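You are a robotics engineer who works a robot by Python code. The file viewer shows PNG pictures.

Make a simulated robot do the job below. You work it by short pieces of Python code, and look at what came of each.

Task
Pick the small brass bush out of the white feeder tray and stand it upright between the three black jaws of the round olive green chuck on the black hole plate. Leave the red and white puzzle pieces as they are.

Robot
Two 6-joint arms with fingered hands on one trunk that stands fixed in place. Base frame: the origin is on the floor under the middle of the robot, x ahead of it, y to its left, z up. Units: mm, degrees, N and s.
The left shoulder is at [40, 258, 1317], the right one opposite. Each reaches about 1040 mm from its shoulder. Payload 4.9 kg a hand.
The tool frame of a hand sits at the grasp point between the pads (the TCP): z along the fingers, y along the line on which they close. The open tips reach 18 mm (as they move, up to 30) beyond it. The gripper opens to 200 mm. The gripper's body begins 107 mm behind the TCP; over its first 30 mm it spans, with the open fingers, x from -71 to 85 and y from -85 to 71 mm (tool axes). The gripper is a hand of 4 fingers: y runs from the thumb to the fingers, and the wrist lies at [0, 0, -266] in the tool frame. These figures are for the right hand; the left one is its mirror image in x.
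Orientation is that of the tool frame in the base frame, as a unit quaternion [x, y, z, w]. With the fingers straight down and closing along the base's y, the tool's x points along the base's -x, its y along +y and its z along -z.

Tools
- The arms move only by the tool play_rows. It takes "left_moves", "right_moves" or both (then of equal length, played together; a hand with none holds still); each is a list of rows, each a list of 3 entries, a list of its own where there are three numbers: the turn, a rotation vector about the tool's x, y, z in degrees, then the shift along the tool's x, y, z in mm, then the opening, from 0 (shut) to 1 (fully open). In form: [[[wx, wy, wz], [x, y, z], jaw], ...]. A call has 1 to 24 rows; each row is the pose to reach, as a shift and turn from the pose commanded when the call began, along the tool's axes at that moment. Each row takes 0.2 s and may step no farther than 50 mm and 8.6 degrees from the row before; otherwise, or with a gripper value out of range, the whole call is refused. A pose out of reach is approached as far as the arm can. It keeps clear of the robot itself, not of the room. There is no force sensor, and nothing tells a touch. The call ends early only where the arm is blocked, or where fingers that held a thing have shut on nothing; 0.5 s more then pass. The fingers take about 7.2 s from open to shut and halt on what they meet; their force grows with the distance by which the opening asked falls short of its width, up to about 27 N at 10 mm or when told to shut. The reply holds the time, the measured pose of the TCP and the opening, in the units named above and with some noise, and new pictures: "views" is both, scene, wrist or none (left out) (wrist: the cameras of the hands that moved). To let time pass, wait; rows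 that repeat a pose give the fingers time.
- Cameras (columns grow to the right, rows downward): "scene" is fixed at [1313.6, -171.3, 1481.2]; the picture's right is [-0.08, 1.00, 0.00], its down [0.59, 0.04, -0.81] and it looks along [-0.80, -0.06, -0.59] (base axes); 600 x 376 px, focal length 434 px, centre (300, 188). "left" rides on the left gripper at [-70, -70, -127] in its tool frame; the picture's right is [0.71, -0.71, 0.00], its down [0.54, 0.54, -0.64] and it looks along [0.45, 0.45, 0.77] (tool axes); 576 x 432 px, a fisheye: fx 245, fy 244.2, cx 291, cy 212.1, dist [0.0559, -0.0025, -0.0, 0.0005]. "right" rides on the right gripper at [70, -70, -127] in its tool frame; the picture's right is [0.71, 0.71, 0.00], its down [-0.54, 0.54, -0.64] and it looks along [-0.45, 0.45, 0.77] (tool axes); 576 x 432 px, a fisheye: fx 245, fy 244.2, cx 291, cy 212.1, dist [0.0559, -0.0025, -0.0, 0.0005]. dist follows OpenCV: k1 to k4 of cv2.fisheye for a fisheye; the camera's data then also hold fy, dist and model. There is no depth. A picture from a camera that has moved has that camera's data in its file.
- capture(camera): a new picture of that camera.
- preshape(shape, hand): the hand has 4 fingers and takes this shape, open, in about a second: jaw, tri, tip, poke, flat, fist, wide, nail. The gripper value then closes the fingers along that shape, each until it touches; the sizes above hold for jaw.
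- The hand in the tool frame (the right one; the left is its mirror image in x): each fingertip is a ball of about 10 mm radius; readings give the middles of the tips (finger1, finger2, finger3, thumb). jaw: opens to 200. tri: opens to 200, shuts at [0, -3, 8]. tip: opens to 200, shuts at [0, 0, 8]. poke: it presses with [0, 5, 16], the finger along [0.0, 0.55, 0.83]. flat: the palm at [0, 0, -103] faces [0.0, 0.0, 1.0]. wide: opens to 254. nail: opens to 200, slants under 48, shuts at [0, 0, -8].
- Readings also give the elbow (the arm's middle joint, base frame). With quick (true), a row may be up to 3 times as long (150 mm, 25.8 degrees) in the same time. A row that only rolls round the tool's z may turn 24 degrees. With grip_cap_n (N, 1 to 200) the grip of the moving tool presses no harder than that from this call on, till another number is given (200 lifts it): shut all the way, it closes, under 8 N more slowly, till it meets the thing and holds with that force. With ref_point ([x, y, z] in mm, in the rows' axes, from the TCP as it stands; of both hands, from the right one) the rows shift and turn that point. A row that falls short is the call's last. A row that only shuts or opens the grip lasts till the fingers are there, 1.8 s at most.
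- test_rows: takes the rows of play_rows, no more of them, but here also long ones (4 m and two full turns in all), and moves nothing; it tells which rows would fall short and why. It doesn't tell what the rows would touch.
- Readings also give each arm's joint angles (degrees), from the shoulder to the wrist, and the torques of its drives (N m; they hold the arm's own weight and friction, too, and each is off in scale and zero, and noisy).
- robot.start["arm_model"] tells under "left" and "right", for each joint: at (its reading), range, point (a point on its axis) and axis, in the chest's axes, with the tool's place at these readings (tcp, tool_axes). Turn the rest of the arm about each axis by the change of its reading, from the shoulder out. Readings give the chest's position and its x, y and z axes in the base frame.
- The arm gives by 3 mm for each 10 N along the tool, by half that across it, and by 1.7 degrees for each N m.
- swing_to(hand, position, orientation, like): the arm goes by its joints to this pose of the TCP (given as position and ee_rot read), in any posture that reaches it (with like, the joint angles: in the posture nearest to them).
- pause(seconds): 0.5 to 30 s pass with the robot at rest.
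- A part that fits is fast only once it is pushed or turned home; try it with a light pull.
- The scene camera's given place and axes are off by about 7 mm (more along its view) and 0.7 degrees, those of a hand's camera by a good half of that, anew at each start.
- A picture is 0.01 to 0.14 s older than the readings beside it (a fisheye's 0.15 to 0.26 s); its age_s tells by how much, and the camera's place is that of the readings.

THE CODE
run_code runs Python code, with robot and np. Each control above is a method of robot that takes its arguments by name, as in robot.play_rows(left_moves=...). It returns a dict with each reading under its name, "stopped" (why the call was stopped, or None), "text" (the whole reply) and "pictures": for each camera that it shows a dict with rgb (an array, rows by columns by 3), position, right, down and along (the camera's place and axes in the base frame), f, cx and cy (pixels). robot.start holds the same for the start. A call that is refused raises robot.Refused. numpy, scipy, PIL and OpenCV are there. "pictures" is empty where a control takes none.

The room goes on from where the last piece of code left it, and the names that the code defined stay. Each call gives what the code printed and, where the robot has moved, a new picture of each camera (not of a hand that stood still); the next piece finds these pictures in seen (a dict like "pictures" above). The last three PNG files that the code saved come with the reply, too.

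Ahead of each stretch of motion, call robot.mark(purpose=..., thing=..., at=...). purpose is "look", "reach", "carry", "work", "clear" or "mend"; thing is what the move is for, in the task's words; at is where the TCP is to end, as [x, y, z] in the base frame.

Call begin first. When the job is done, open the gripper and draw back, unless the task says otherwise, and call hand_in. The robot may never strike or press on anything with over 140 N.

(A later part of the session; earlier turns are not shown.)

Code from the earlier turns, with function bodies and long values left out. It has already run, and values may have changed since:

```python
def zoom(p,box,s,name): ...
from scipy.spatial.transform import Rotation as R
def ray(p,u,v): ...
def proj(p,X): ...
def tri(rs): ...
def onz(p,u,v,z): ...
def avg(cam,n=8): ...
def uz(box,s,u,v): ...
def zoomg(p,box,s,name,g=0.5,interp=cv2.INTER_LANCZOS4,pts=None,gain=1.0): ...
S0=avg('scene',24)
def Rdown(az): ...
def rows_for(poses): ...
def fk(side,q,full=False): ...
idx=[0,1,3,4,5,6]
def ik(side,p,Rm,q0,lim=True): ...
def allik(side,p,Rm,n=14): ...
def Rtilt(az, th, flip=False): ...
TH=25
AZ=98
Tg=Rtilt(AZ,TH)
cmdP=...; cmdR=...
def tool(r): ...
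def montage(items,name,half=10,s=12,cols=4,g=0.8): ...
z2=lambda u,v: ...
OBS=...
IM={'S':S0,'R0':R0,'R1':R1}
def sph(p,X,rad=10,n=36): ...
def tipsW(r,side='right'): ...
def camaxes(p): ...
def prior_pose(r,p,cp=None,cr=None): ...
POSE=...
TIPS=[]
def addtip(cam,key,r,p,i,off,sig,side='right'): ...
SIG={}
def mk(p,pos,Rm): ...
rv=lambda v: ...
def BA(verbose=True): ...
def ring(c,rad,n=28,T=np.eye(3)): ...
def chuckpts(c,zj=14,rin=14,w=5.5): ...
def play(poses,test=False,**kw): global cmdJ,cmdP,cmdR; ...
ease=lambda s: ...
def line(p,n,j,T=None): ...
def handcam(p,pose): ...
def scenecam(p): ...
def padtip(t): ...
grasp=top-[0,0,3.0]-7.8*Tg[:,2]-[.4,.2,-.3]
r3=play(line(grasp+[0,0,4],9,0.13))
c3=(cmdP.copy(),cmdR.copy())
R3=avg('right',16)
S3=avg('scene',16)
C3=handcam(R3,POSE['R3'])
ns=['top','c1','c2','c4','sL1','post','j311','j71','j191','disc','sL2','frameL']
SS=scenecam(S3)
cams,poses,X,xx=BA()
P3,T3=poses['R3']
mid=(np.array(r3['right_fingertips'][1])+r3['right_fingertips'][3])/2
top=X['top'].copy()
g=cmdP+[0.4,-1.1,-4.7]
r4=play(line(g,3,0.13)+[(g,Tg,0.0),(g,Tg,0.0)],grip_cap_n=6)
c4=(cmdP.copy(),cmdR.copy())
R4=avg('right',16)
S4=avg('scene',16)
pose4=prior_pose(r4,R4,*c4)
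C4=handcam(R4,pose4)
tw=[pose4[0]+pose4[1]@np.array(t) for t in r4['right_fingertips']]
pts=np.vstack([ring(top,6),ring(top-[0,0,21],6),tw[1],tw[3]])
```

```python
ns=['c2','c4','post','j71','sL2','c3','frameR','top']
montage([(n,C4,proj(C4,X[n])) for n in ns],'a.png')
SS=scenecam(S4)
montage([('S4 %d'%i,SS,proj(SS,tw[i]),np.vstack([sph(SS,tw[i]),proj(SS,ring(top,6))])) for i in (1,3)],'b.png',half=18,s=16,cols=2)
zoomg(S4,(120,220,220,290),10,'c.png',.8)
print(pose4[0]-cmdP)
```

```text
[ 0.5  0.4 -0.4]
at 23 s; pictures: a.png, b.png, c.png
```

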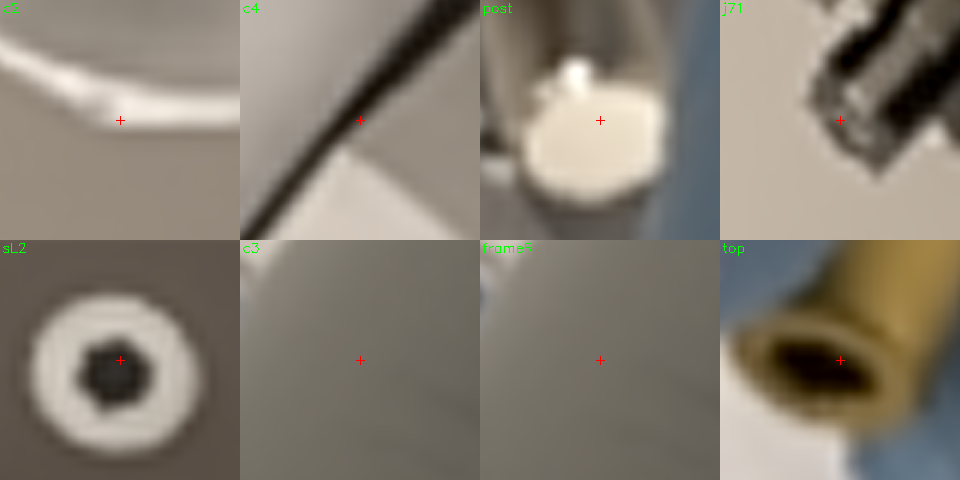

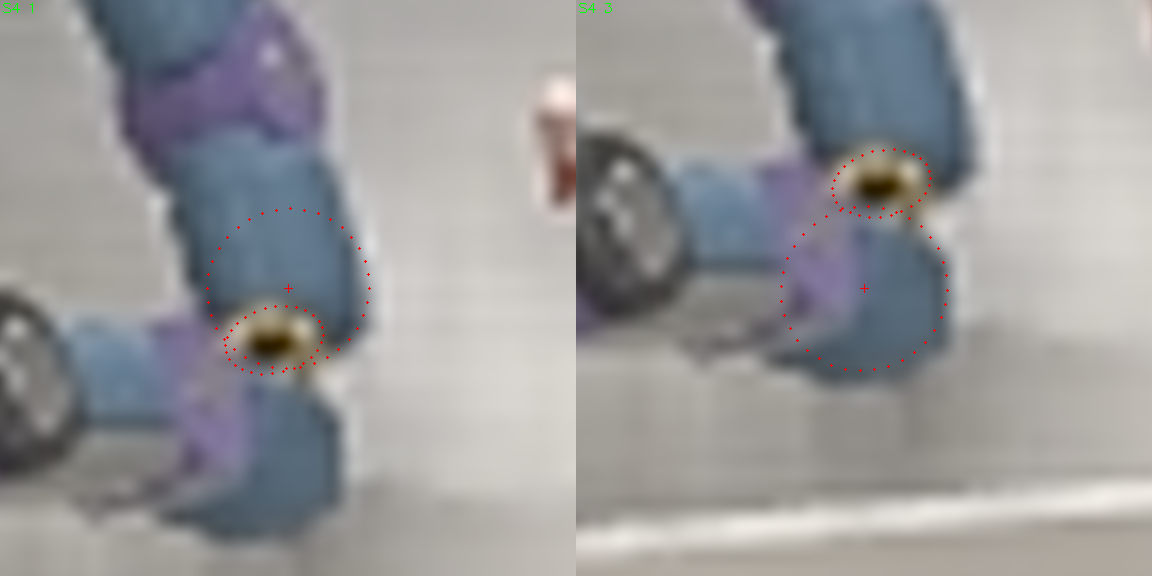

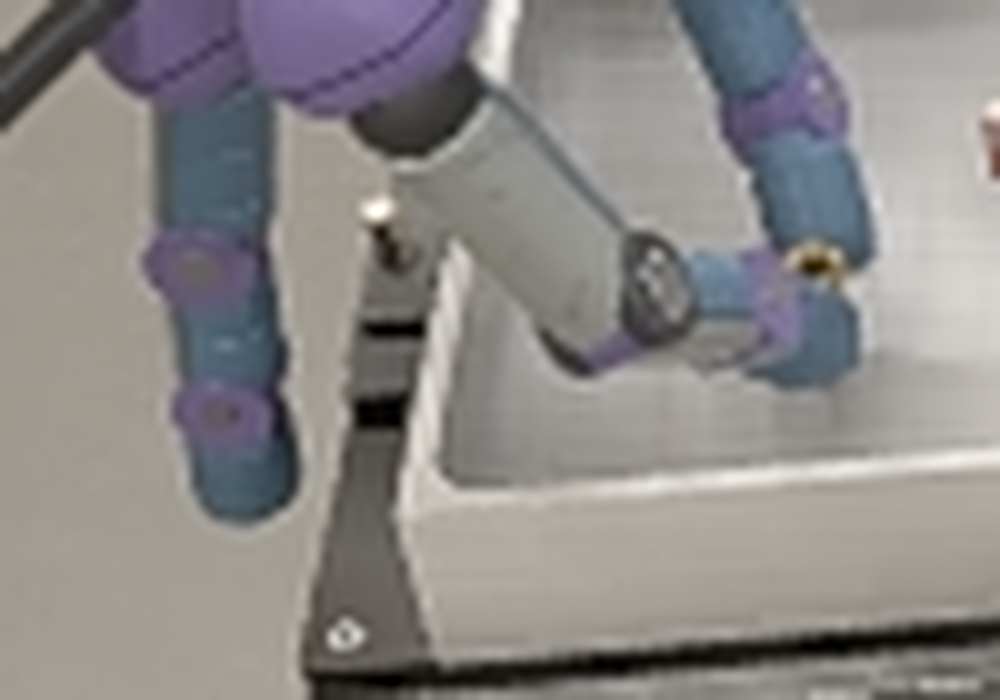

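```python
IM['R4']=R4;POSE['R4']=pose4
OBS['R4']={n:tuple(proj(C4,X[n])+o) for n,o in {'c2':(-.7,.6),'c4':(-1.4,2.1),'post':(-.3,1.7),'sL2':(-.4,1.1),'j71':(.3,.5)}.items()}
OBS['R4']['top4']=tuple(proj(C4,top)+(-1.6,.6)); OBS['S']['top4']=tuple(proj(SS,top)+(-.2,.15))
SIG[('R4','top4')]=.25;SIG[('S','top4')]=.25
cams,poses,X,xx=BA(False)
P4,T4=poses['R4'];print('true-cmd',P4-cmdP,X['top'],X['top4'])
topT=T4.T@(X['top4']-P4);upT=T4.T@[0,0,1]
mid=(np.array(r4['right_fingertips'][1])+r4['right_fingertips'][3])/2
print('top in tool',topT,'top-mid world',T4@(topT-mid))
seat=np.r_[((X['j191']+X['j311']+X['j71'])/3*.6+X['disc']*.4)[:2],X['disc'][2]];print(seat)
AZP=23;Tp=Rtilt(AZP,TH)
b0=cmdP+Tg@topT   # bush top, in commanded terms
b1_=np.r_[seat[:2],seat[2]+21+34]
def carry(n=24):
    out=[]
    for i in range(1,n+1):
        s=i/n
        h=ease(np.clip((s-.25)/.62,0,1)); up=ease(np.clip(s/.38,0,1)); dn=ease(np.clip((s-.72)/.28,0,1))
        b=b0+(b1_-b0)*h; b[2]=b0[2]+(966-b0[2])*up+(b1_[2]-966)*dn
        b[1]-=5*ease(np.clip((s-.04)/.12,0,1))*(1-h)
        T=Rtilt(AZ+(AZP-AZ)*h,TH); out.append((b-T@topT,T,0.0))
    return out
path=carry()
for (p,T,_),(pp,Tq,_) in zip(path,[(cmdP,cmdR,0)]+path): print(p+T@topT,'low finger',p+T@[127.4,0,.5],'step',round(np.linalg.norm(p-pp),1),round(np.degrees(R.from_matrix(Tq.T@T).magnitude()),1))
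print(play(path,test=True))
print(play(path[3::4]+[(np.r_[seat[:2],seat[2]+21+5]-Tp@topT,Tp,0)],test=True))
print(ik('right',np.r_[seat[:2],seat[2]+21+8]-Tp@topT,Tp,[62,0,0,30,30,-80,-80]))
```

```text
true-cmd [ 0.7  0.1 -0.9] [ 694.1 -408.7  872.9] [ 695.2 -408.8  873.3]
top in tool [-3.  -0.3  4.1] top-mid world [0.1 0.8 4.9]
[ 895.7 -223.3  882.9]
[ 694.5 -408.9  877.2] low finger [ 710.8 -527.5  825.3] step 3.1 0.0
[ 694.5 -410.4  885.5] low finger [ 710.8 -529.   833.6] step 8.4 0.0
[ 694.5 -412.9  897.4] low finger [ 710.8 -531.5  845.5] step 12.2 0.0
[ 694.5 -413.9  911.7] low finger [ 710.8 -532.5  859.8] step 14.3 0.0
[ 694.5 -413.9  926.7] low finger [ 710.8 -532.5  874.8] step 15.0 0.0
[ 694.5 -413.9  941.1] low finger [ 710.8 -532.5  889.2] step 14.4 0.0
[ 697.1 -411.5  953.4] low finger [ 711.4 -530.3  901.5] step 12.8 1.0
[ 704.4 -404.5  962.2] low finger [ 713.  -523.9  910.3] step 13.2 2.7
[ 715.7 -393.8  966. ] low finger [ 715.6 -513.5  914.1] step 15.8 4.2
[ 730.3 -380.   966. ] low finger [ 718.8 -499.2  914.1] step 19.8 5.4
[ 747.4 -363.8  966. ] low finger [ 722.7 -481.   914.1] step 23.3 6.4
[ 766.2 -345.9  966. ] low finger [ 727.5 -459.2  914.1] step 25.8 7.0
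[ 786.2 -327.1  966. ] low finger [ 733.1 -434.4  914.1] step 27.3 7.4
[ 806.4 -307.9  966. ] low finger [ 739.7 -407.3  914.1] step 27.8 7.5
[ 826.3 -289.1  966. ] low finger [ 747.3 -379.1  914.1] step 27.3 7.4
[ 845.  -271.4  966. ] low finger [ 755.7 -351.1  914.1] step 25.8 7.0
[ 861.8 -255.4  966. ] low finger [ 764.3 -324.9  914.1] step 23.3 6.3
[ 876.  -242.   965.1] low finger [ 772.6 -302.2  913.2] step 19.7 5.3
[ 886.9 -231.7  961.4] low finger [ 779.4 -284.4  909.5] step 15.5 4.1
[ 893.7 -225.2  955.9] low finger [ 784.  -273.2  904. ] step 10.9 2.5
[ 895.7 -223.3  949.7] low finger [ 785.4 -269.8  897.8] step 6.8 0.8
[ 895.7 -223.3  943.9] low finger [ 785.4 -269.8  892. ] step 5.8 0.0
[ 895.7 -223.3  939.6] low finger [ 785.4 -269.8  887.7] step 4.3 0.0
[ 895.7 -223.3  937.9] low finger [ 785.4 -269.8  886. ] step 1.7 0.0
every row is in reach
right fingertips at the last pose, as now bent (base frame): [[786.0, -270.0, 886.0], [890.0, -211.0, 933.0], [998.0, -180.0, 993.0], [900.0, -236.0, 933.0]]
every row is in reach
right fingertips at the last pose, as now bent (base frame): [[786.0, -270.0, 857.0], [890.0, -212.0, 904.0], [998.0, -180.0, 964.0], [900.0, -236.0, 904.0]]
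(array([ 64.1,   0.8,   0. ,  26.4,  33.8, -80.2, -92.9]), np.float64(7.861982823038503e-13))
at 23 s; pictures: scene
```

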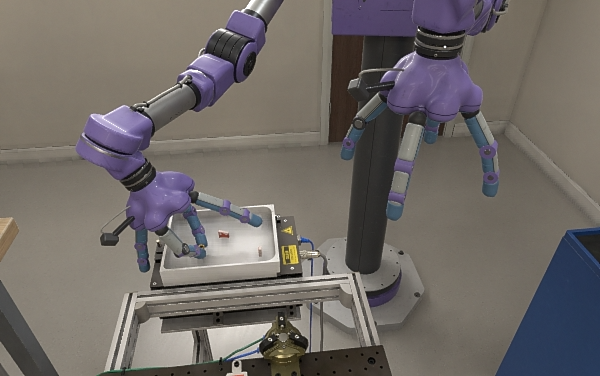

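```python
place=np.r_[seat[:2],seat[2]+21+9]-Tp@topT
robot.mark(purpose='carry',thing='small brass bush',at=place.tolist())
r5=play(path); c5=(cmdP.copy(),cmdR.copy())
R5=avg('right',16);S5=avg('scene',16)
pose5=prior_pose(r5,R5,*c5);C5=handcam(R5,pose5);SS=scenecam(S5)
def bushpts(pose):
    P_,T=pose;t=P_+T@topT;u=T@upT
    return np.vstack([ring(t,6),ring(t-21*u,6)])
zoomg(C5,(235,95,365,225),8,'a.png',.7,pts=np.vstack([bushpts(pose5),chuckpts(seat,15)]))
zoomg(SS,(254,300,314,364),16,'b.png',.7,pts=np.vstack([bushpts(pose5)]))
```

```text
stopped stopped in row 10 (right hand): the held thing left the tool; the commanded pose is now the measured one cmd [ 891.5 -224.8  940.3] pos [726.4, -387.1, 967.4] rot err [ 0.2  0.1 63.2] gap 0.1 [[141.5, 0.4, -9.6], [0.2, 6.8, 7.8], [-140.9, 0.3, -9.6], [0.5, -9.6, 8.2]] [54.1, 21.5, 0.0, 48.9, 91.2, -137.9, -130.8] [30.15, 6.51, 0.04, 11.56, 0.89, 0.65, -0.18]
at 25 s; pictures: scene, right, a.png, b.png
```

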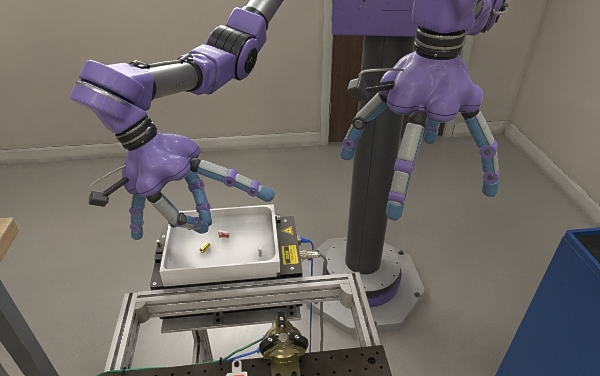

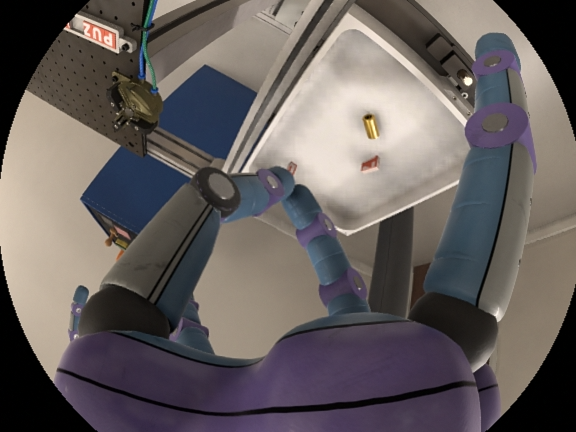

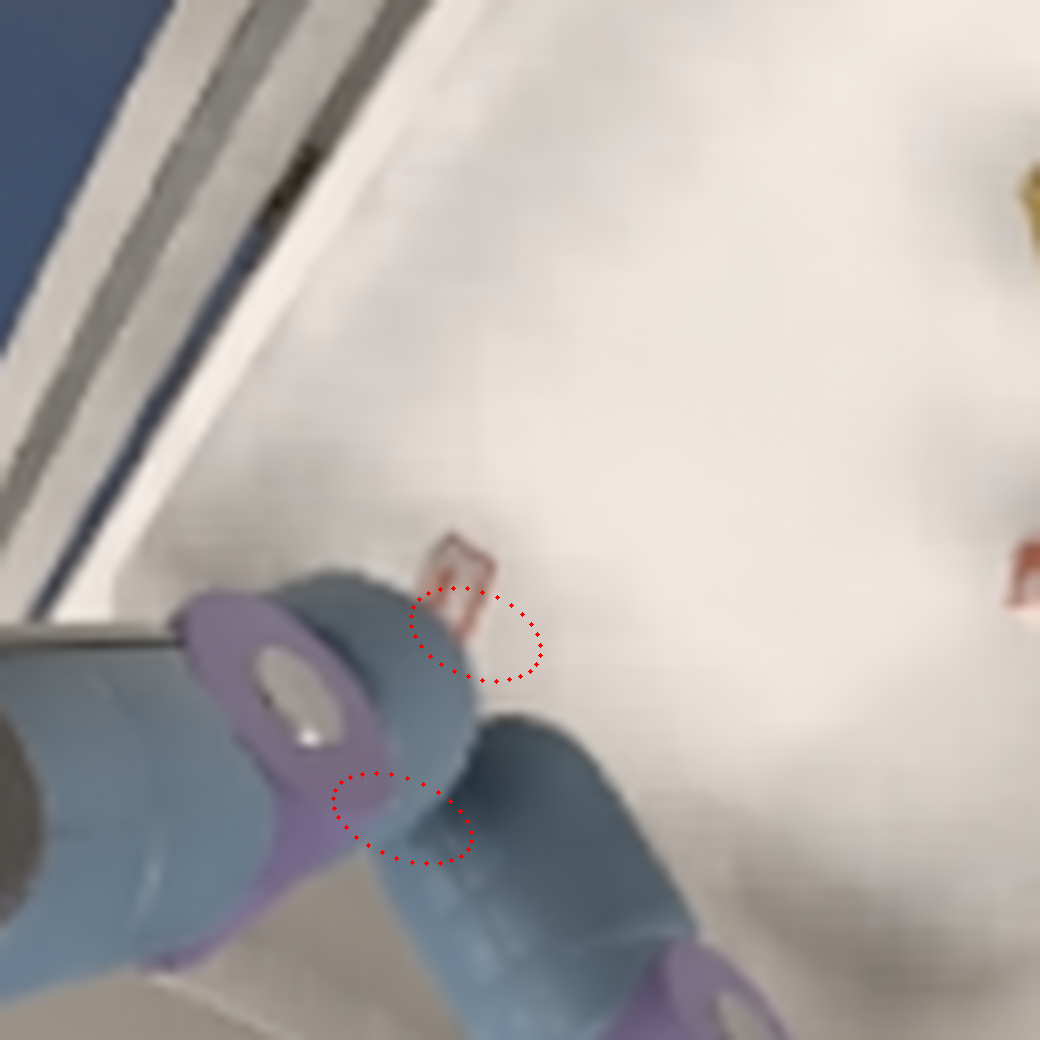

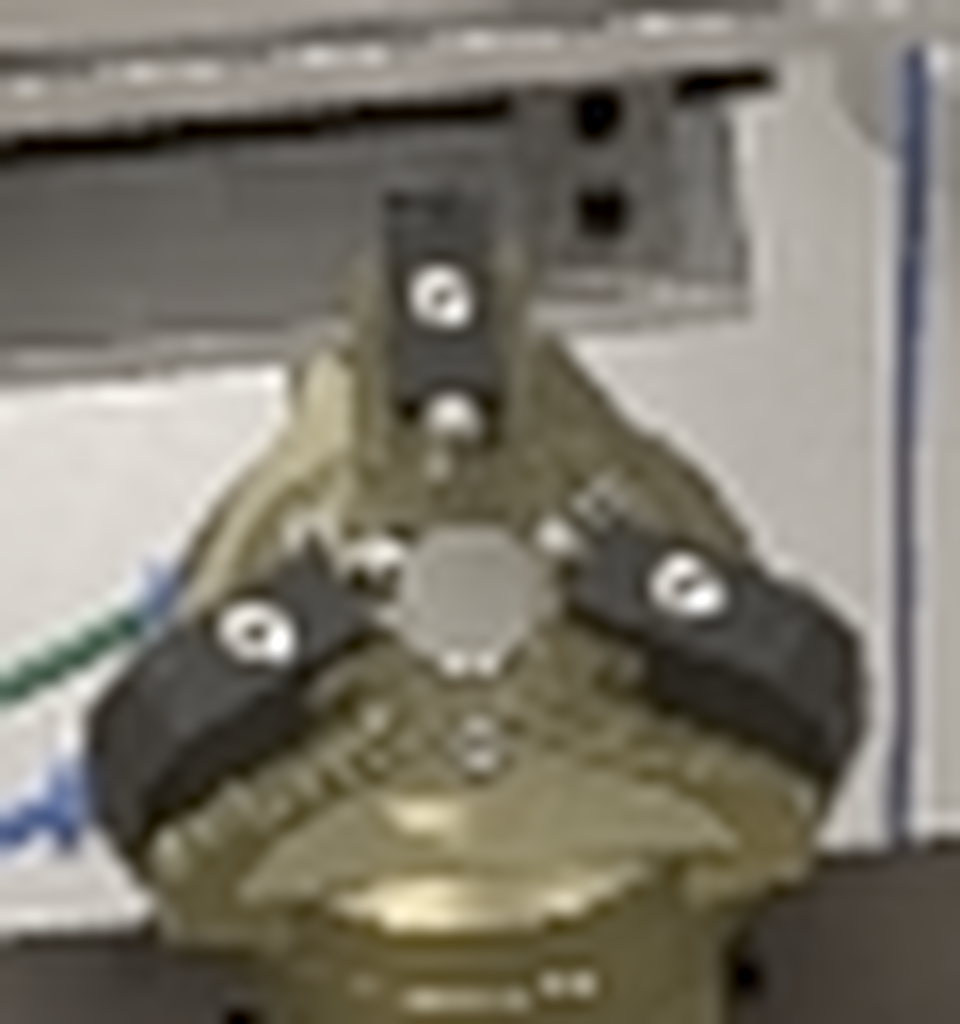

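```python
print(r5['text'])
pose5=prior_pose(r5,R5);C5=handcam(R5,pose5)
print(pose5[0],fk('right',r5['right_joint angles'])[0])
montage([(n,C5,proj(C5,X[n])) for n in ['c2','c4','sL1','post','j311','j71','j191','disc']],'a.png')
zoomg(C5,(345,105,400,180),14,'b.png',1,pts=ring(top-[0,0,21],6))
a=np.vstack([S0['rgb'][222:265,185:275],S5['rgb'][222:265,185:275]])
zoom(a,(0,0,90,86),12,'c.png')
```

```text
clock: 25.5
left_position: [737.4, -31.3, 1111.7]
left_ee_rot: [0.188, 0.982, -0.001, -0.001]
left_finger_gap: 200.0
left_shape: jaw
left_fingertips: [[-109.9, -0.2, 8.1], [0.0, 109.5, 9.0], [109.8, -0.2, 8.2], [0.7, -110.1, 8.6]]
left_joint angles: [76.4, -23.5, 0.0, 33.1, 117.9, 143.3, -147.3]
left_joint torques: [25.33, -7.24, -2.07, 12.19, 0.03, -0.21, -0.57]
left_elbow: [380.5, 107.8, 1268.1]
right_position: [726.4, -387.1, 967.4]
right_ee_rot: [-0.667, 0.713, 0.15, 0.158]
right_finger_gap: 0.1
right_shape: tip
right_fingertips: [[141.5, 0.4, -9.6], [0.2, 6.8, 7.8], [-140.9, 0.3, -9.6], [0.5, -9.6, 8.2]]
right_joint angles: [54.1, 21.5, 0.0, 48.9, 91.2, -137.9, -130.8]
right_joint torques: [30.15, 6.51, 0.04, 11.56, 0.89, 0.65, -0.18]
right_elbow: [337.7, -396.9, 1138.7]
right joints allow a turn about the tool's z of: [300.0, -40.0]
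chest position: [-0.0, 0.2, 1316.7]
chest axes: [[1.0, -0.0001, 0.0], [0.0001, 1.0, 0.0002], [0.0, -0.0002, 1.0]]
stopped in row 10 (right hand): the held thing left the tool; the commanded pose is now the measured one
[ 726.4 -387.2  967.4] [ 726.1 -387.2  968.7]
at 25 s; pictures: a.png, b.png, c.png
```

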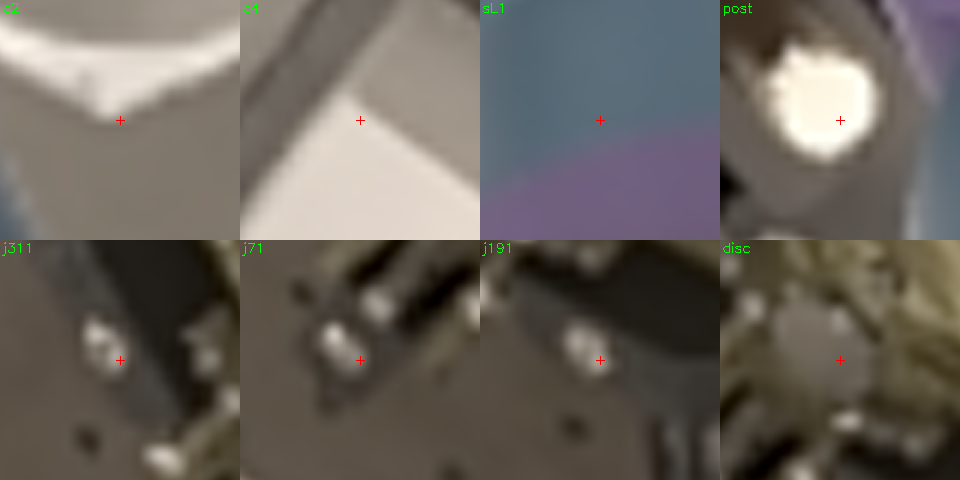

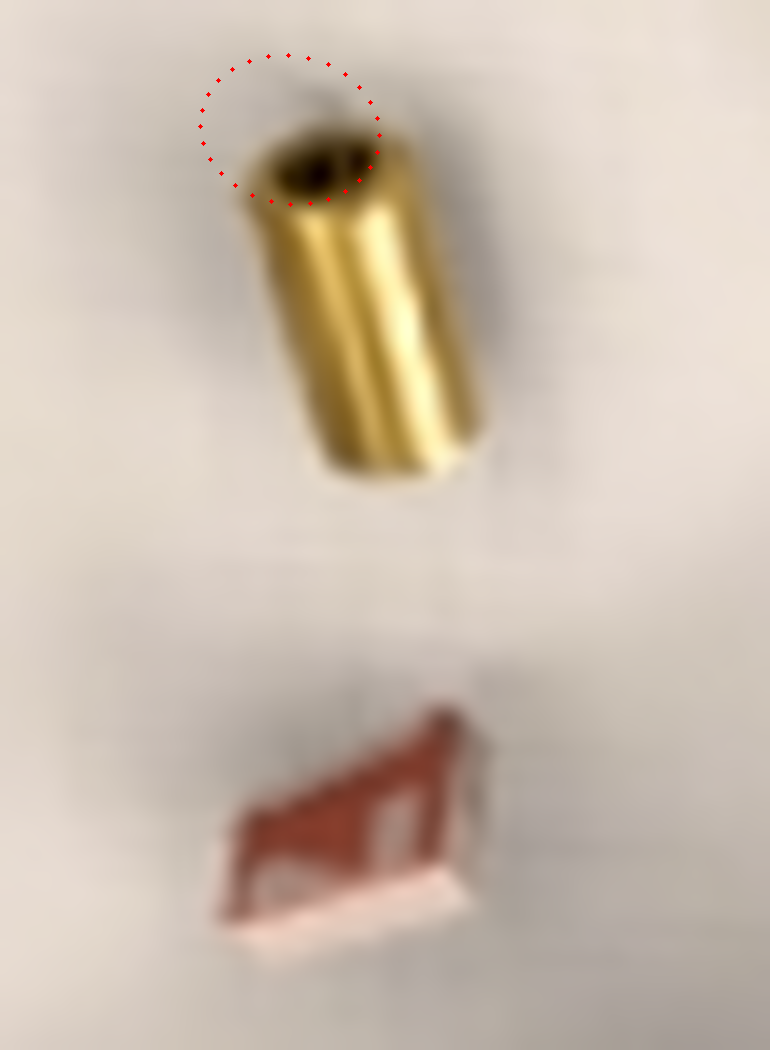

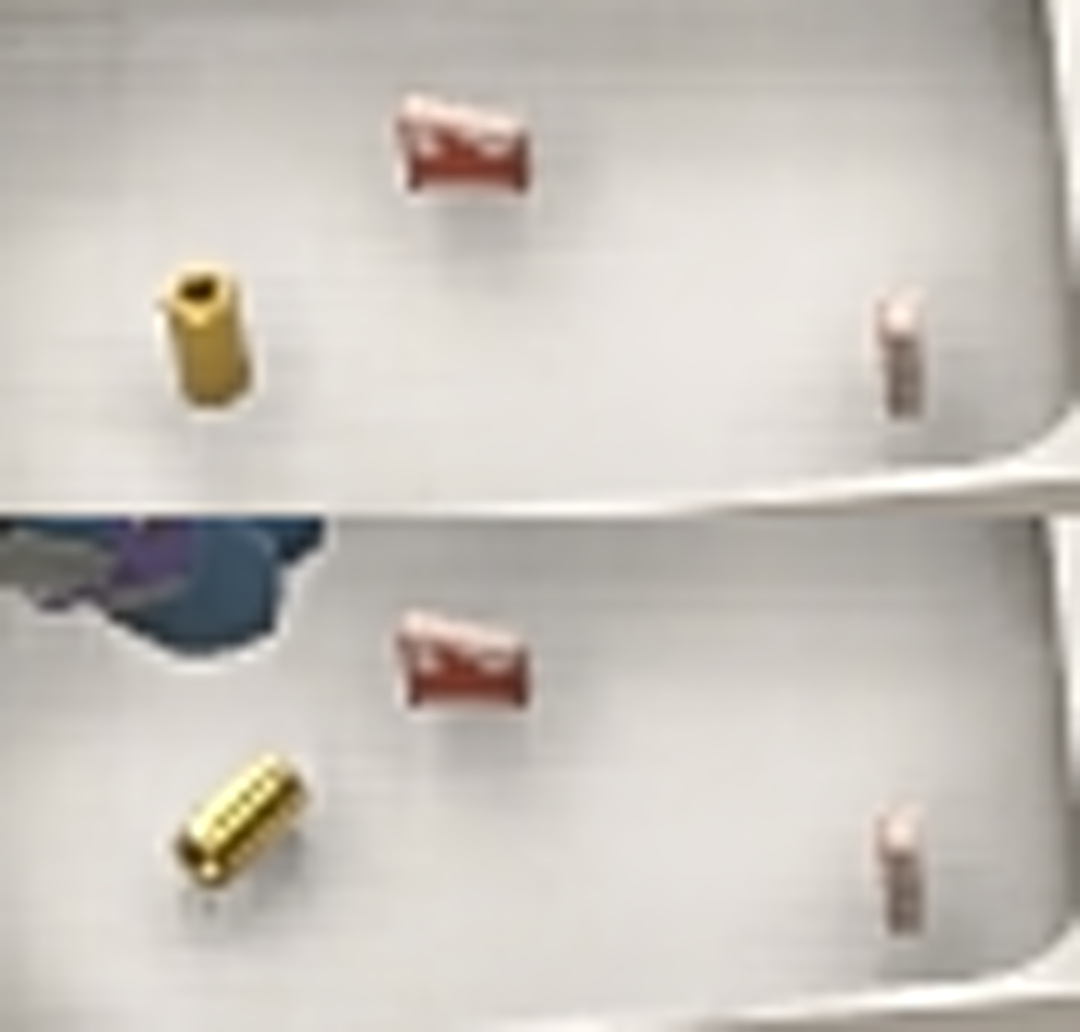

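```python
IM['R5']=R5;POSE['R5']=(pose5[0]+[0,0,.4],pose5[1])
OBS['R5']={n:tuple(proj(C5,X[n])+o) for n,o in {'c2':(-1.1,-.1),'c4':(-1.2,-2.4),'post':(-1.1,-1.6),'j311':(-1.3,-1),'j71':(-1.5,-1.1),'j191':(-1.05,-.9),'disc':(-1.4,-.8)}.items()}
cams,poses,X,xx=BA(False);print(poses['R5'][0])
bS=(185,222-43);bH=(345,105)
eA=tri([ray(cams['S'],*uz(bS,12,195,858)),ray(cams['R5'],*uz(bH,14,325,168))]);print(eA)
eB=tri([ray(cams['S'],*uz(bS,12,285,782)),ray(cams['R5'],*uz(bH,14,408,440))]);print(eB)
zf=851.8
A=onz(cams['R5'],*uz(bH,14,325,168),zf+6);B=onz(cams['R5'],*uz(bH,14,408,440),zf+6);print(A,B,np.linalg.norm(B-A),np.degrees(np.arctan2(*(B-A)[1::-1])))
def cyl(a,b,rad=6):
    u=(b-a)/np.linalg.norm(b-a);v=np.cross(u,[.3,.4,.87]);v/=np.linalg.norm(v);T=np.column_stack([v,np.cross(u,v),u])
    return np.vstack([ring(a,rad,T=T),ring(b,rad,T=T)])
S5n=avg('scene',8);SS=scenecam(S5n)
montage([('H',cams['R5'],proj(cams['R5'],(A+B)/2),proj(cams['R5'],cyl(A,B))),('S',SS,proj(SS,(A+B)/2),proj(SS,cyl(A,B)))],'a.png',half=16,s=18,cols=2,g=1)
print('piece',[onz(cams['R5'],*uz(bH,14,*q),zf) for q in [(245,815),(445,705)]])
```

```text
[ 725.  -387.1  967.6]
(array([ 692.3, -412.2,  858.8]), [0.061552714656375504, 0.061552714656461394])
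(array([ 670.7, -402.2,  856.9]), [0.3768928301529967, 0.3768928301530928])
[ 691.8 -411.7  857.8] [ 670.8 -402.4  857.8] 23.039441401925334 156.15195438136394
piece [array([ 644. , -365.5,  851.8]), array([ 645.1, -386.2,  851.8])]
at 25 s; pictures: a.png
```

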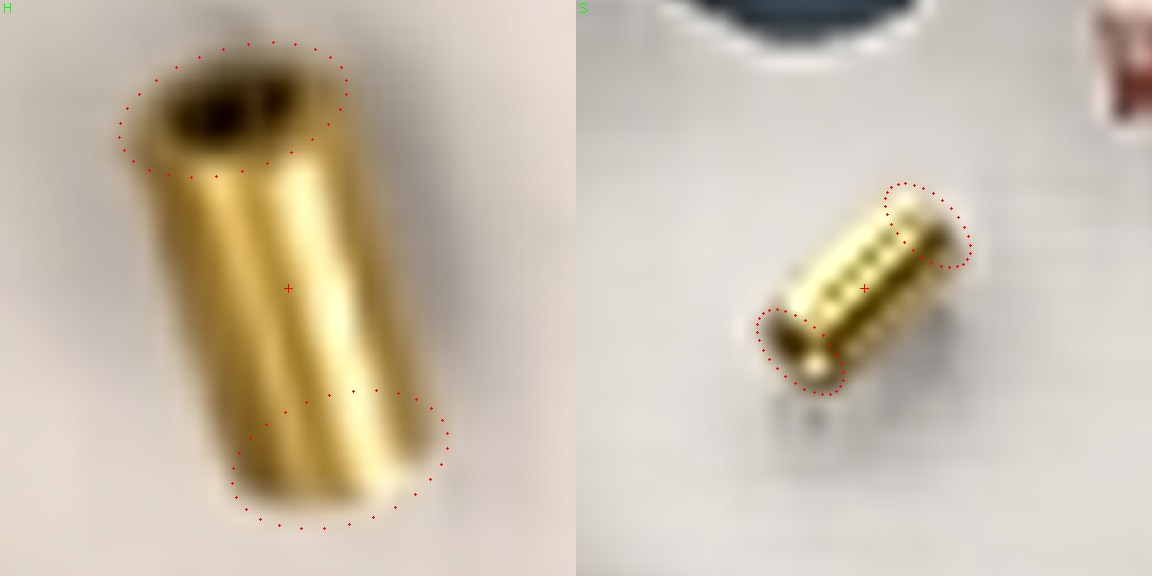

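```python
cmdP=np.array([725.8,-387.1,967.8]);cmdR=poses['R5'][1].copy();cmdJ=0
PC=np.array([0,0,8.])   # pinch centre in the tool
ctr=np.array([681.4,-407.1,zf+10])
T6=Rtilt(156,10,True)
def arc(c1,T1,n,j,zfun=None,tfun=ease,hfun=ease):
    c0=cmdP+cmdR@PC;w=R.from_matrix(cmdR.T@T1).as_rotvec();out=[]
    for i in range(1,n+1):
        s=i/n;T=cmdR@R.from_rotvec(w*tfun(s)).as_matrix();c=c0+(c1-c0)*hfun(s)
        if zfun: c[2]=zfun(s,c0[2],c1[2])
        out.append((c-T@PC,T,j))
    return out
def show(path,q):
    for (p,T,_),(pp,Tq,_) in zip(path,[(cmdP,cmdR,0)]+path):
        q,e=ik('right',p,T,q)
        print(p+T@PC,'f1',p+T@[143,0,-10],'f3',p+T@[-143,0,-10],'step',round(np.linalg.norm(p-pp),1),round(np.degrees(R.from_matrix(Tq.T@T).magnitude()),1),q[idx],round(e,1))
    return q
path=arc(ctr+[0,0,14],T6,22,.14,zfun=lambda s,a,b:a+(b-a)*ease(s**1.5))
q=show(path,r5['right_joint angles']);print(play(path,test=True))
for T,c in [(T6,ctr),(Rtilt(100,10,True),[688,-412,862]),(Rtilt(100,35,True),[689,-419,862]),(Rtilt(100,35,True),[689,-419,920]),(Rtilt(100,0,True),[689,-419,950]),(Rtilt(-40,20),[760,-350,990]),(Rtilt(0,40),[850,-270,990]),(Rtilt(15,55),[896,-223,960]),(Rtilt(15,55),[896,-223,908])]:
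    q,e=ik('right',np.array(c)-T@PC,T,q);print(c,q,round(e,1),fk('right',q,True)[2][3])
```

```text
[ 725.7 -383.9  960.5] f1 [ 715.2 -520.7  916.6] f3 [ 735.4 -262.2 1037.1] step 0.3 0.7 [  54.    21.5   49.1   91.1 -138.  -130.2] 0.0
[ 724.9 -384.3  960.4] f1 [ 709.6 -521.   917.4] f3 [ 739.3 -262.5 1036.1] step 0.9 2.0 [  53.5   21.5   50.    91.  -138.1 -127.9] 0.0
[ 723.7 -384.9  959.9] f1 [ 700.7 -521.1  918.7] f3 [ 745.5 -263.3 1034.1] step 1.4 3.1 [  52.7   21.5   51.5   90.9 -138.2 -124.3] 0.0
[ 722.1 -385.8  959.1] f1 [ 689.  -520.6  920.3] f3 [ 753.7 -264.9 1031. ] step 2.0 4.2 [  51.8   21.5   53.3   90.5 -138.4 -119.6] 0.0
[ 720.1 -386.8  957.8] f1 [ 675.  -519.   922.3] f3 [ 763.5 -267.9 1026.7] step 2.5 5.1 [  50.8   21.5   55.2   90.  -138.6 -114. ] 0.0
[ 717.8 -388.   955.9] f1 [ 659.4 -515.9  924.5] f3 [ 774.5 -272.5 1021. ] step 3.1 5.8 [  49.7   21.4   57.1   89.2 -138.9 -107.7] 0.0
[ 715.3 -389.3  953.3] f1 [ 642.7 -511.   926.9] f3 [ 786.  -279.2 1013.8] step 3.7 6.5 [  48.8   21.2   58.8   88.1 -139.3 -100.8] 0.0
[ 712.6 -390.7  950.1] f1 [ 625.7 -503.8  929.3] f3 [ 797.5 -288.2 1005.3] step 4.3 7.0 [  47.9   20.8   60.3   86.8 -139.8  -93.5] 0.0
[ 709.7 -392.3  946.2] f1 [ 609.2 -494.5  931.7] f3 [ 808.4 -299.5  995.4] step 5.0 7.4 [  47.3   20.4   61.5   85.3 -140.4  -85.8] 0.0
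[ 706.7 -393.8  941.6] f1 [ 593.9 -483.1  933.8] f3 [ 818.1 -312.9  984.3] step 5.6 7.6 [  46.7   19.9   62.2   83.8 -141.1  -78. ] 0.0
[ 703.7 -395.4  936.3] f1 [ 580.3 -469.9  935.5] f3 [ 826.1 -328.3  972.2] step 6.2 7.7 [  46.4   19.3   62.5   82.1 -141.9  -70.2] 0.0
[ 700.7 -397.   930.4] f1 [ 569.  -455.3  936.6] f3 [ 831.9 -345.1  959.6] step 6.7 7.7 [  46.3   18.6   62.3   80.4 -142.6  -62.5] 0.0
[ 697.7 -398.6  924. ] f1 [ 560.2 -439.9  936.9] f3 [ 835.4 -362.7  946.6] step 7.1 7.6 [  46.3   18.    61.7   78.7 -143.3  -55.1] 0.0
[ 694.8 -400.1  917.2] f1 [ 554.  -424.3  936.4] f3 [ 836.7 -380.6  933.6] step 7.4 7.4 [  46.4   17.4   60.7   77.  -143.8  -48.2] 0.0
[ 692.1 -401.5  910.2] f1 [ 550.3 -409.1  935.1] f3 [ 835.7 -397.9  921. ] step 7.5 7.0 [  46.7   16.8   59.4   75.4 -144.1  -41.8] 0.0
[ 689.5 -402.8  903.2] f1 [ 548.7 -395.   933. ] f3 [ 833.1 -414.2  909.1] step 7.5 6.5 [  47.1   16.3   57.8   73.8 -144.2  -36. ] 0.0
[ 687.3 -404.   896.4] f1 [ 548.9 -382.3  930.2] f3 [ 829.2 -428.9  898.2] step 7.2 5.8 [  47.5   15.9   56.1   72.4 -144.   -31.1] 0.0
[ 685.3 -405.1  890. ] f1 [ 550.1 -371.5  927.1] f3 [ 824.7 -441.5  888.6] step 6.7 5.1 [  48.    15.5   54.4   71.  -143.6  -26.9] 0.0
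[ 683.7 -405.9  884.4] f1 [ 551.9 -362.8  923.9] f3 [ 820.3 -451.7  880.5] step 5.9 4.2 [  48.4   15.3   52.8   69.8 -143.1  -23.7] 0.0
[ 682.4 -406.6  879.9] f1 [ 553.8 -356.4  921.1] f3 [ 816.4 -459.3  874.2] step 4.7 3.1 [  48.8   15.1   51.5   68.9 -142.6  -21.3] 0.0
[ 681.7 -407.   876.9] f1 [ 555.1 -352.5  919.1] f3 [ 813.8 -464.   870.2] step 3.1 2.0 [  49.1   15.    50.6   68.3 -142.2  -19.9] 0.0
[ 681.4 -407.1  875.8] f1 [ 555.6 -351.1  918.4] f3 [ 812.9 -465.7  868.7] step 1.1 0.7 [  49.2   15.    50.3   68.  -142.1  -19.4] 0.0
every row is in reach
right fingertips at the last pose, as now bent (base frame): [[557.0, -352.0, 917.0], [684.0, -401.0, 876.0], [811.0, -465.0, 868.0], [678.0, -416.0, 876.0]]
[ 681.4 -407.1  861.8] [  48.9   14.8    0.    48.8   65.3 -138.6  -22.3] 0.0 [ 333.4 -353.3 1104.3]
[688, -412, 862] [  43.8   18.9    0.    56.3   71.9 -132.1   30.1] 0.0 [ 308.  -378.7 1084.6]
[689, -419, 862] [  65.7   23.9    0.     9.7   79.3 -120.     5.5] 5.5 [ 364.4 -409.5 1206.4]
[689, -419, 920] [  60.9   25.1    0.    26.1   94.1 -136.9   23.9] 0.0 [ 351.3 -416.1 1181.1]
[689, -419, 950] [  45.3   17.     0.    68.3   76.4 -151.9   46.6] 0.0 [ 316.8 -367.1 1089.2]
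[760, -350, 990] [  45.1    3.6    0.    74.7   37.5 -130.5   -8.5] 0.0 [ 327.1 -281.4 1077.5]
[850, -270, 990] [ 39.7   1.4   0.   76.8  28.6 -91.4 -63.2] 0.0 [ 303.7 -267.1 1051. ]
[896, -223, 960] [ 36.6   2.4   0.   69.7  35.2 -62.5 -92.2] 0.0 [ 288.5 -273.9 1037.1]
[896, -223, 908] [ 35.2   2.3   0.   64.3  34.5 -54.9 -97.3] 0.0 [ 281.8 -273.  1031.2]
at 25 s; pictures: scene
```

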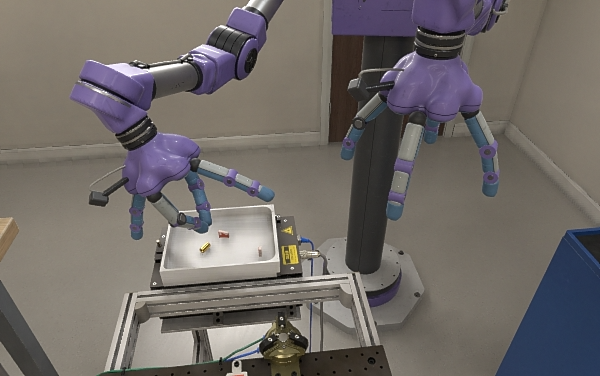

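```python
for az in [85,90,95]:
  for th in [30,33]:
    for c in [[680,-425,862],[672,-428,862]]:
        T=Rtilt(az,th,True);q,e=ik('right',np.array(c)-T@PC,T,[55,24,0,36,80,-125,15]);print(az,th,c,q,round(e,1))
dB=np.array([np.cos(np.radians(156)),np.sin(np.radians(156)),0])
g6=ctr-5.5*dB
robot.mark(purpose='mend',thing='small brass bush',at=(g6-T6@PC).tolist())
path=arc(g6+[0,0,12],T6,22,.14,zfun=lambda s,a,b:a+(b-a)*ease(s**1.5))
def look(k,r):
    global cur
    H=avg('right',12);S=avg('scene',12)
    pose=prior_pose(r,H,cmdP.copy(),cmdR.copy()) if not r['stopped'] else prior_pose(r,H)
    cur=dict(k=k,r=r,H=H,pose=pose,C=handcam(H,pose),S=scenecam(S),cmd=(cmdP.copy(),cmdR.copy()),tw=[pose[0]+pose[1]@np.array(t) for t in r['right_fingertips']])
    LOG[k]=cur;print('clock',r['clock'],'prior-cmd',pose[0]-cmdP)
    return cur
LOG={}
r6=play(path);v=look('R6',r6)
ns=['c1','c2','c3','c4','sL1','sL2','post','frameR','j311','j71','j191','frameL']
montage([(n,v['C'],proj(v['C'],X[n])) for n in ns],'a.png')
bc=np.array([681.4,-407.1,857.7]);A=bc-10.5*dB;B=bc+10.5*dB
montage([(n,v[n],proj(v[n],bc+[0,0,8]),np.vstack([proj(v[n],cyl(A,B,5.85)),sph(v[n],v['tw'][1]),sph(v[n],v['tw'][3])])) for n in 'CS'],'b.png',half=42,s=8,cols=2,g=.9)
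```

```text
85 30 [680, -425, 862] [  43.3   27.2    0.    48.2   93.1 -125.    35. ] 0.0
85 30 [672, -428, 862] [  41.5   28.1    0.    50.6   94.9 -125.8   36.2] 0.0
85 33 [680, -425, 862] [  44.3   27.8    0.    45.1   95.4 -124.4   33. ] 0.0
85 33 [672, -428, 862] [  42.4   28.6    0.    47.7   97.3 -125.2   34.3] 0.0
90 30 [680, -425, 862] [  46.6   26.3    0.    43.1   91.8 -127.2   30.1] 0.0
90 30 [672, -428, 862] [  44.7   27.1    0.    45.9   93.9 -128.3   31.6] 0.0
90 33 [680, -425, 862] [  48.2   26.7    0.    39.1   93.7 -126.6   27.8] 0.0
90 33 [672, -428, 862] [  46.1   27.5    0.    42.2   95.9 -127.9   29.5] 0.0
95 30 [680, -425, 862] [  50.3   25.3    0.    37.4   89.7 -128.7   24.5] 0.0
95 30 [672, -428, 862] [  48.1   26.1    0.    40.8   92.2 -130.3   26.6] 0.0
95 33 [680, -425, 862] [  52.8   25.7    0.    31.9   90.6 -127.7   21.5] 0.0
95 33 [672, -428, 862] [  50.2   26.5    0.    35.9   93.5 -129.7   24. ] 0.0
stopped None cmd [ 687.7 -409.9  881.7] pos [687.6, -411.2, 883.6] rot err [ 0.2  0.  -0.2] gap 29.7 [[145.1, 0.1, -13.1], [-0.9, 23.6, 8.3], [-146.5, 0.1, -13.7], [0.1, -24.0, 8.5]] [50.7, 15.0, 0.0, 47.5, 66.1, -139.7, -21.6] [29.48, 5.27, -0.05, 11.77, 0.23, -0.15, -0.16]
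clock 30.3 prior-cmd [ 0.3 -1.   1.1]
at 30 s; pictures: scene, right, a.png, b.png
```

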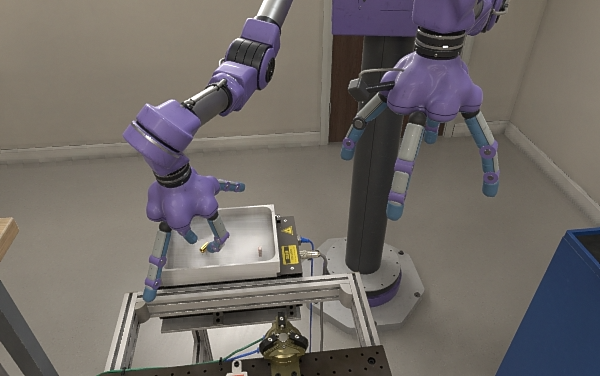

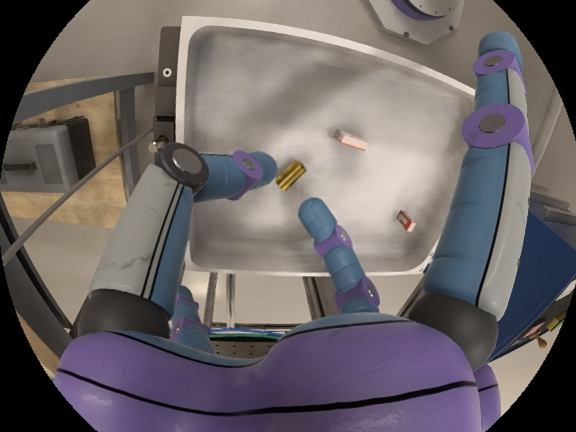

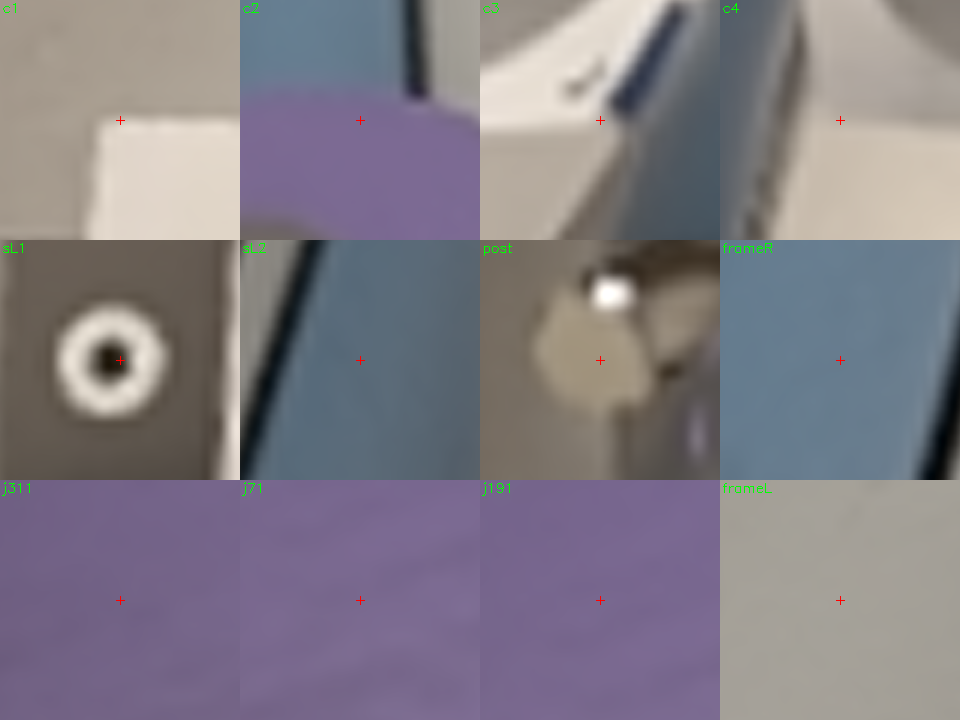

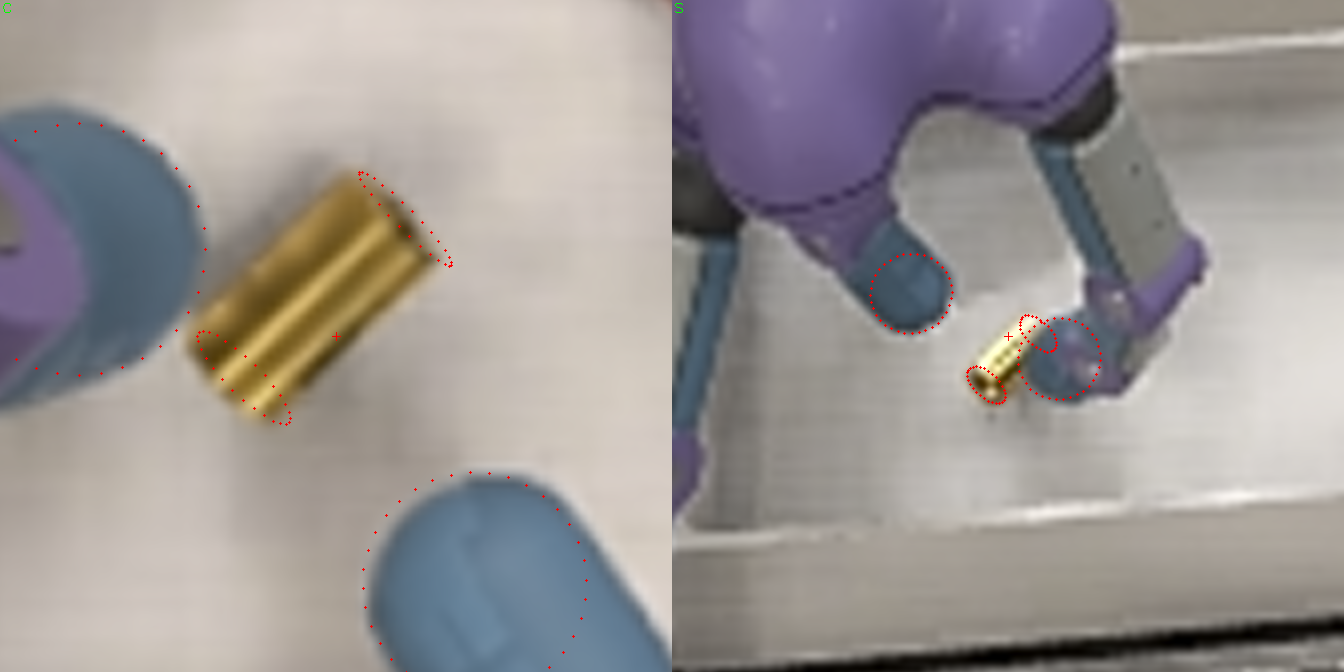

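```python
def addview(v,offs):
    k=v['k'];IM[k]=v['H'];POSE[k]=v['pose'];OBS[k]={n:tuple(proj(v['C'],X[n])+o) for n,o in offs.items()}
addview(v,{'c1':(-1.6,0),'sL1':(-.85,0),'post':(-.7,-.4),'c3':(.3,.7)})
for i,o in [(1,(0,.1)),(3,(-.1,0))]: TIPS.append(('S','R6',padtip(r6['right_fingertips'][i]),proj(v['S'],v['tw'][i])+o,.4))
pix=proj(v['C'],bc)+[-1.9,0.05]
cams,poses,X,xx=BA(False)
P6,T6t=poses['R6'];print('true-cmd',P6-cmdP,'top',X['top'])
zf=X['top'][2]-21
bc=onz(cams['R6'],*pix,zf+5.6);print(bc,zf)
want=bc-5.5*dB;want[2]=zf+10
d=want-(P6+T6t@[-.3,0,8.2]);print(d)
g=cmdP+d
r7=play(line(g,5,0.14)+[(g,T6,0.0)]*3,grip_cap_n=2.5);v=look('R7',r7)
A=bc-10.5*dB;B=bc+10.5*dB
def gripview(v,A,B,name='b.png',half=36):
    c=(v['tw'][1]+v['tw'][3])/2
    montage([(n,v[n],proj(v[n],c),np.vstack([proj(v[n],cyl(A,B,5.6)),proj(v[n],[v['tw'][1],v['tw'][3]])])) for n in 'CS'],name,half=half,s=9,cols=2,g=.9)
gripview(v,A,B)
```

```text
true-cmd [ 0.2 -0.7  0.9] top [ 694.2 -408.8  873. ]
[ 681.7 -408.1  857.6] 852.043826268156
[ -0.1  -0.2 -12.4]
stopped None cmd [ 687.6 -410.1  869.3] pos [688.4, -410.8, 872.1] rot err [ 0.1 -0.  -0.1] gap 6.3 [[137.0, -0.5, -6.5], [0.0, 13.2, 7.7], [-135.2, 0.8, -4.6], [0.6, -11.5, 7.2]] [50.4, 14.9, 0.0, 46.4, 63.8, -136.9, -23.9] [27.1, 4.1, 0.21, 9.88, 0.23, 0.05, -0.14]
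clock 33.1 prior-cmd [ 0.7 -0.3  1.5]
at 33 s; pictures: scene, right, b.png
```

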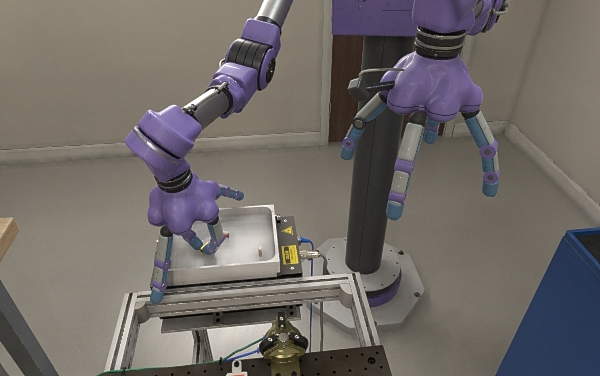

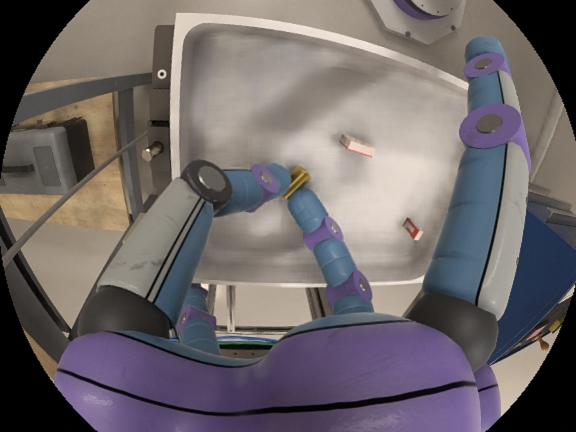

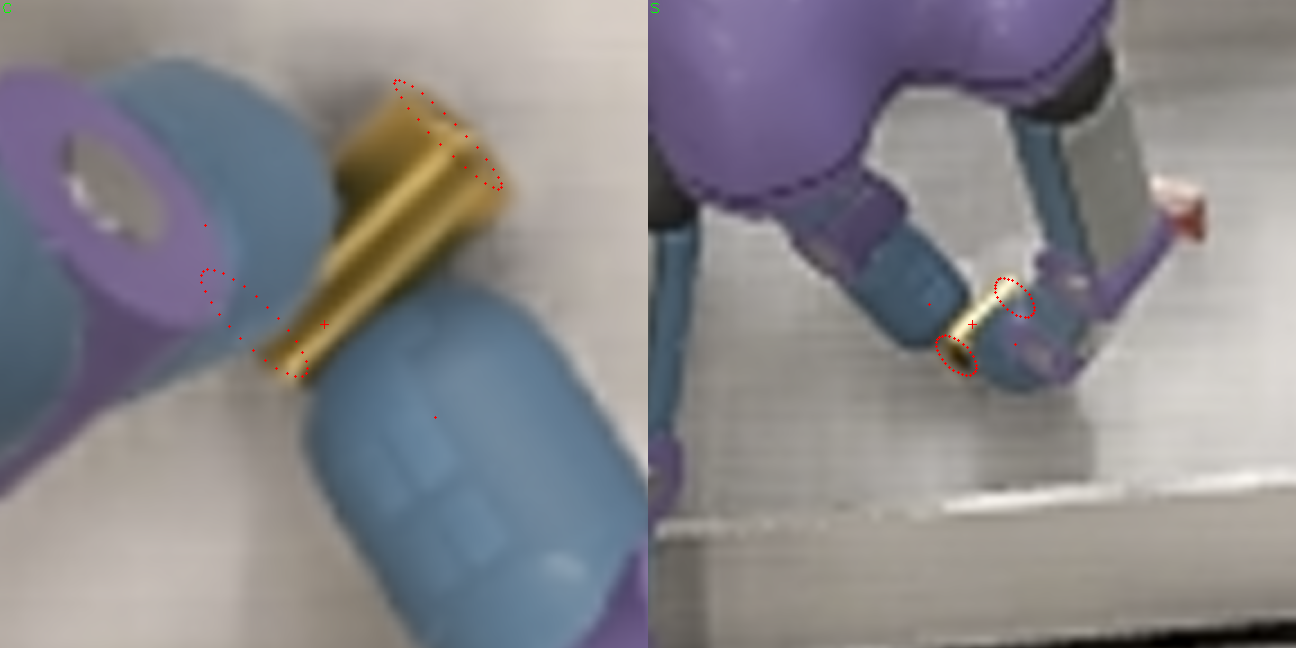

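```python
r8=play(line(cmdP+[0,0,6],5,0.0));v=look('R8',r8)
gripview(v,A,B)
```

```text
stopped None cmd [ 687.6 -410.1  875.3] pos [687.4, -410.4, 874.8] rot err [ 0.2  0.  -0.2] gap 5.0 [[134.0, -0.9, -4.2], [-0.5, 9.5, 7.8], [-136.3, 0.0, -3.9], [0.0, -11.1, 7.2]] [50.4, 14.9, 0.0, 46.9, 64.8, -138.1, -22.9] [29.79, 5.89, 0.27, 11.03, 0.07, -0.14, -0.11]
clock 34.6 prior-cmd [ 0.1 -0.6 -0.5]
at 35 s; pictures: scene, right, b.png
```

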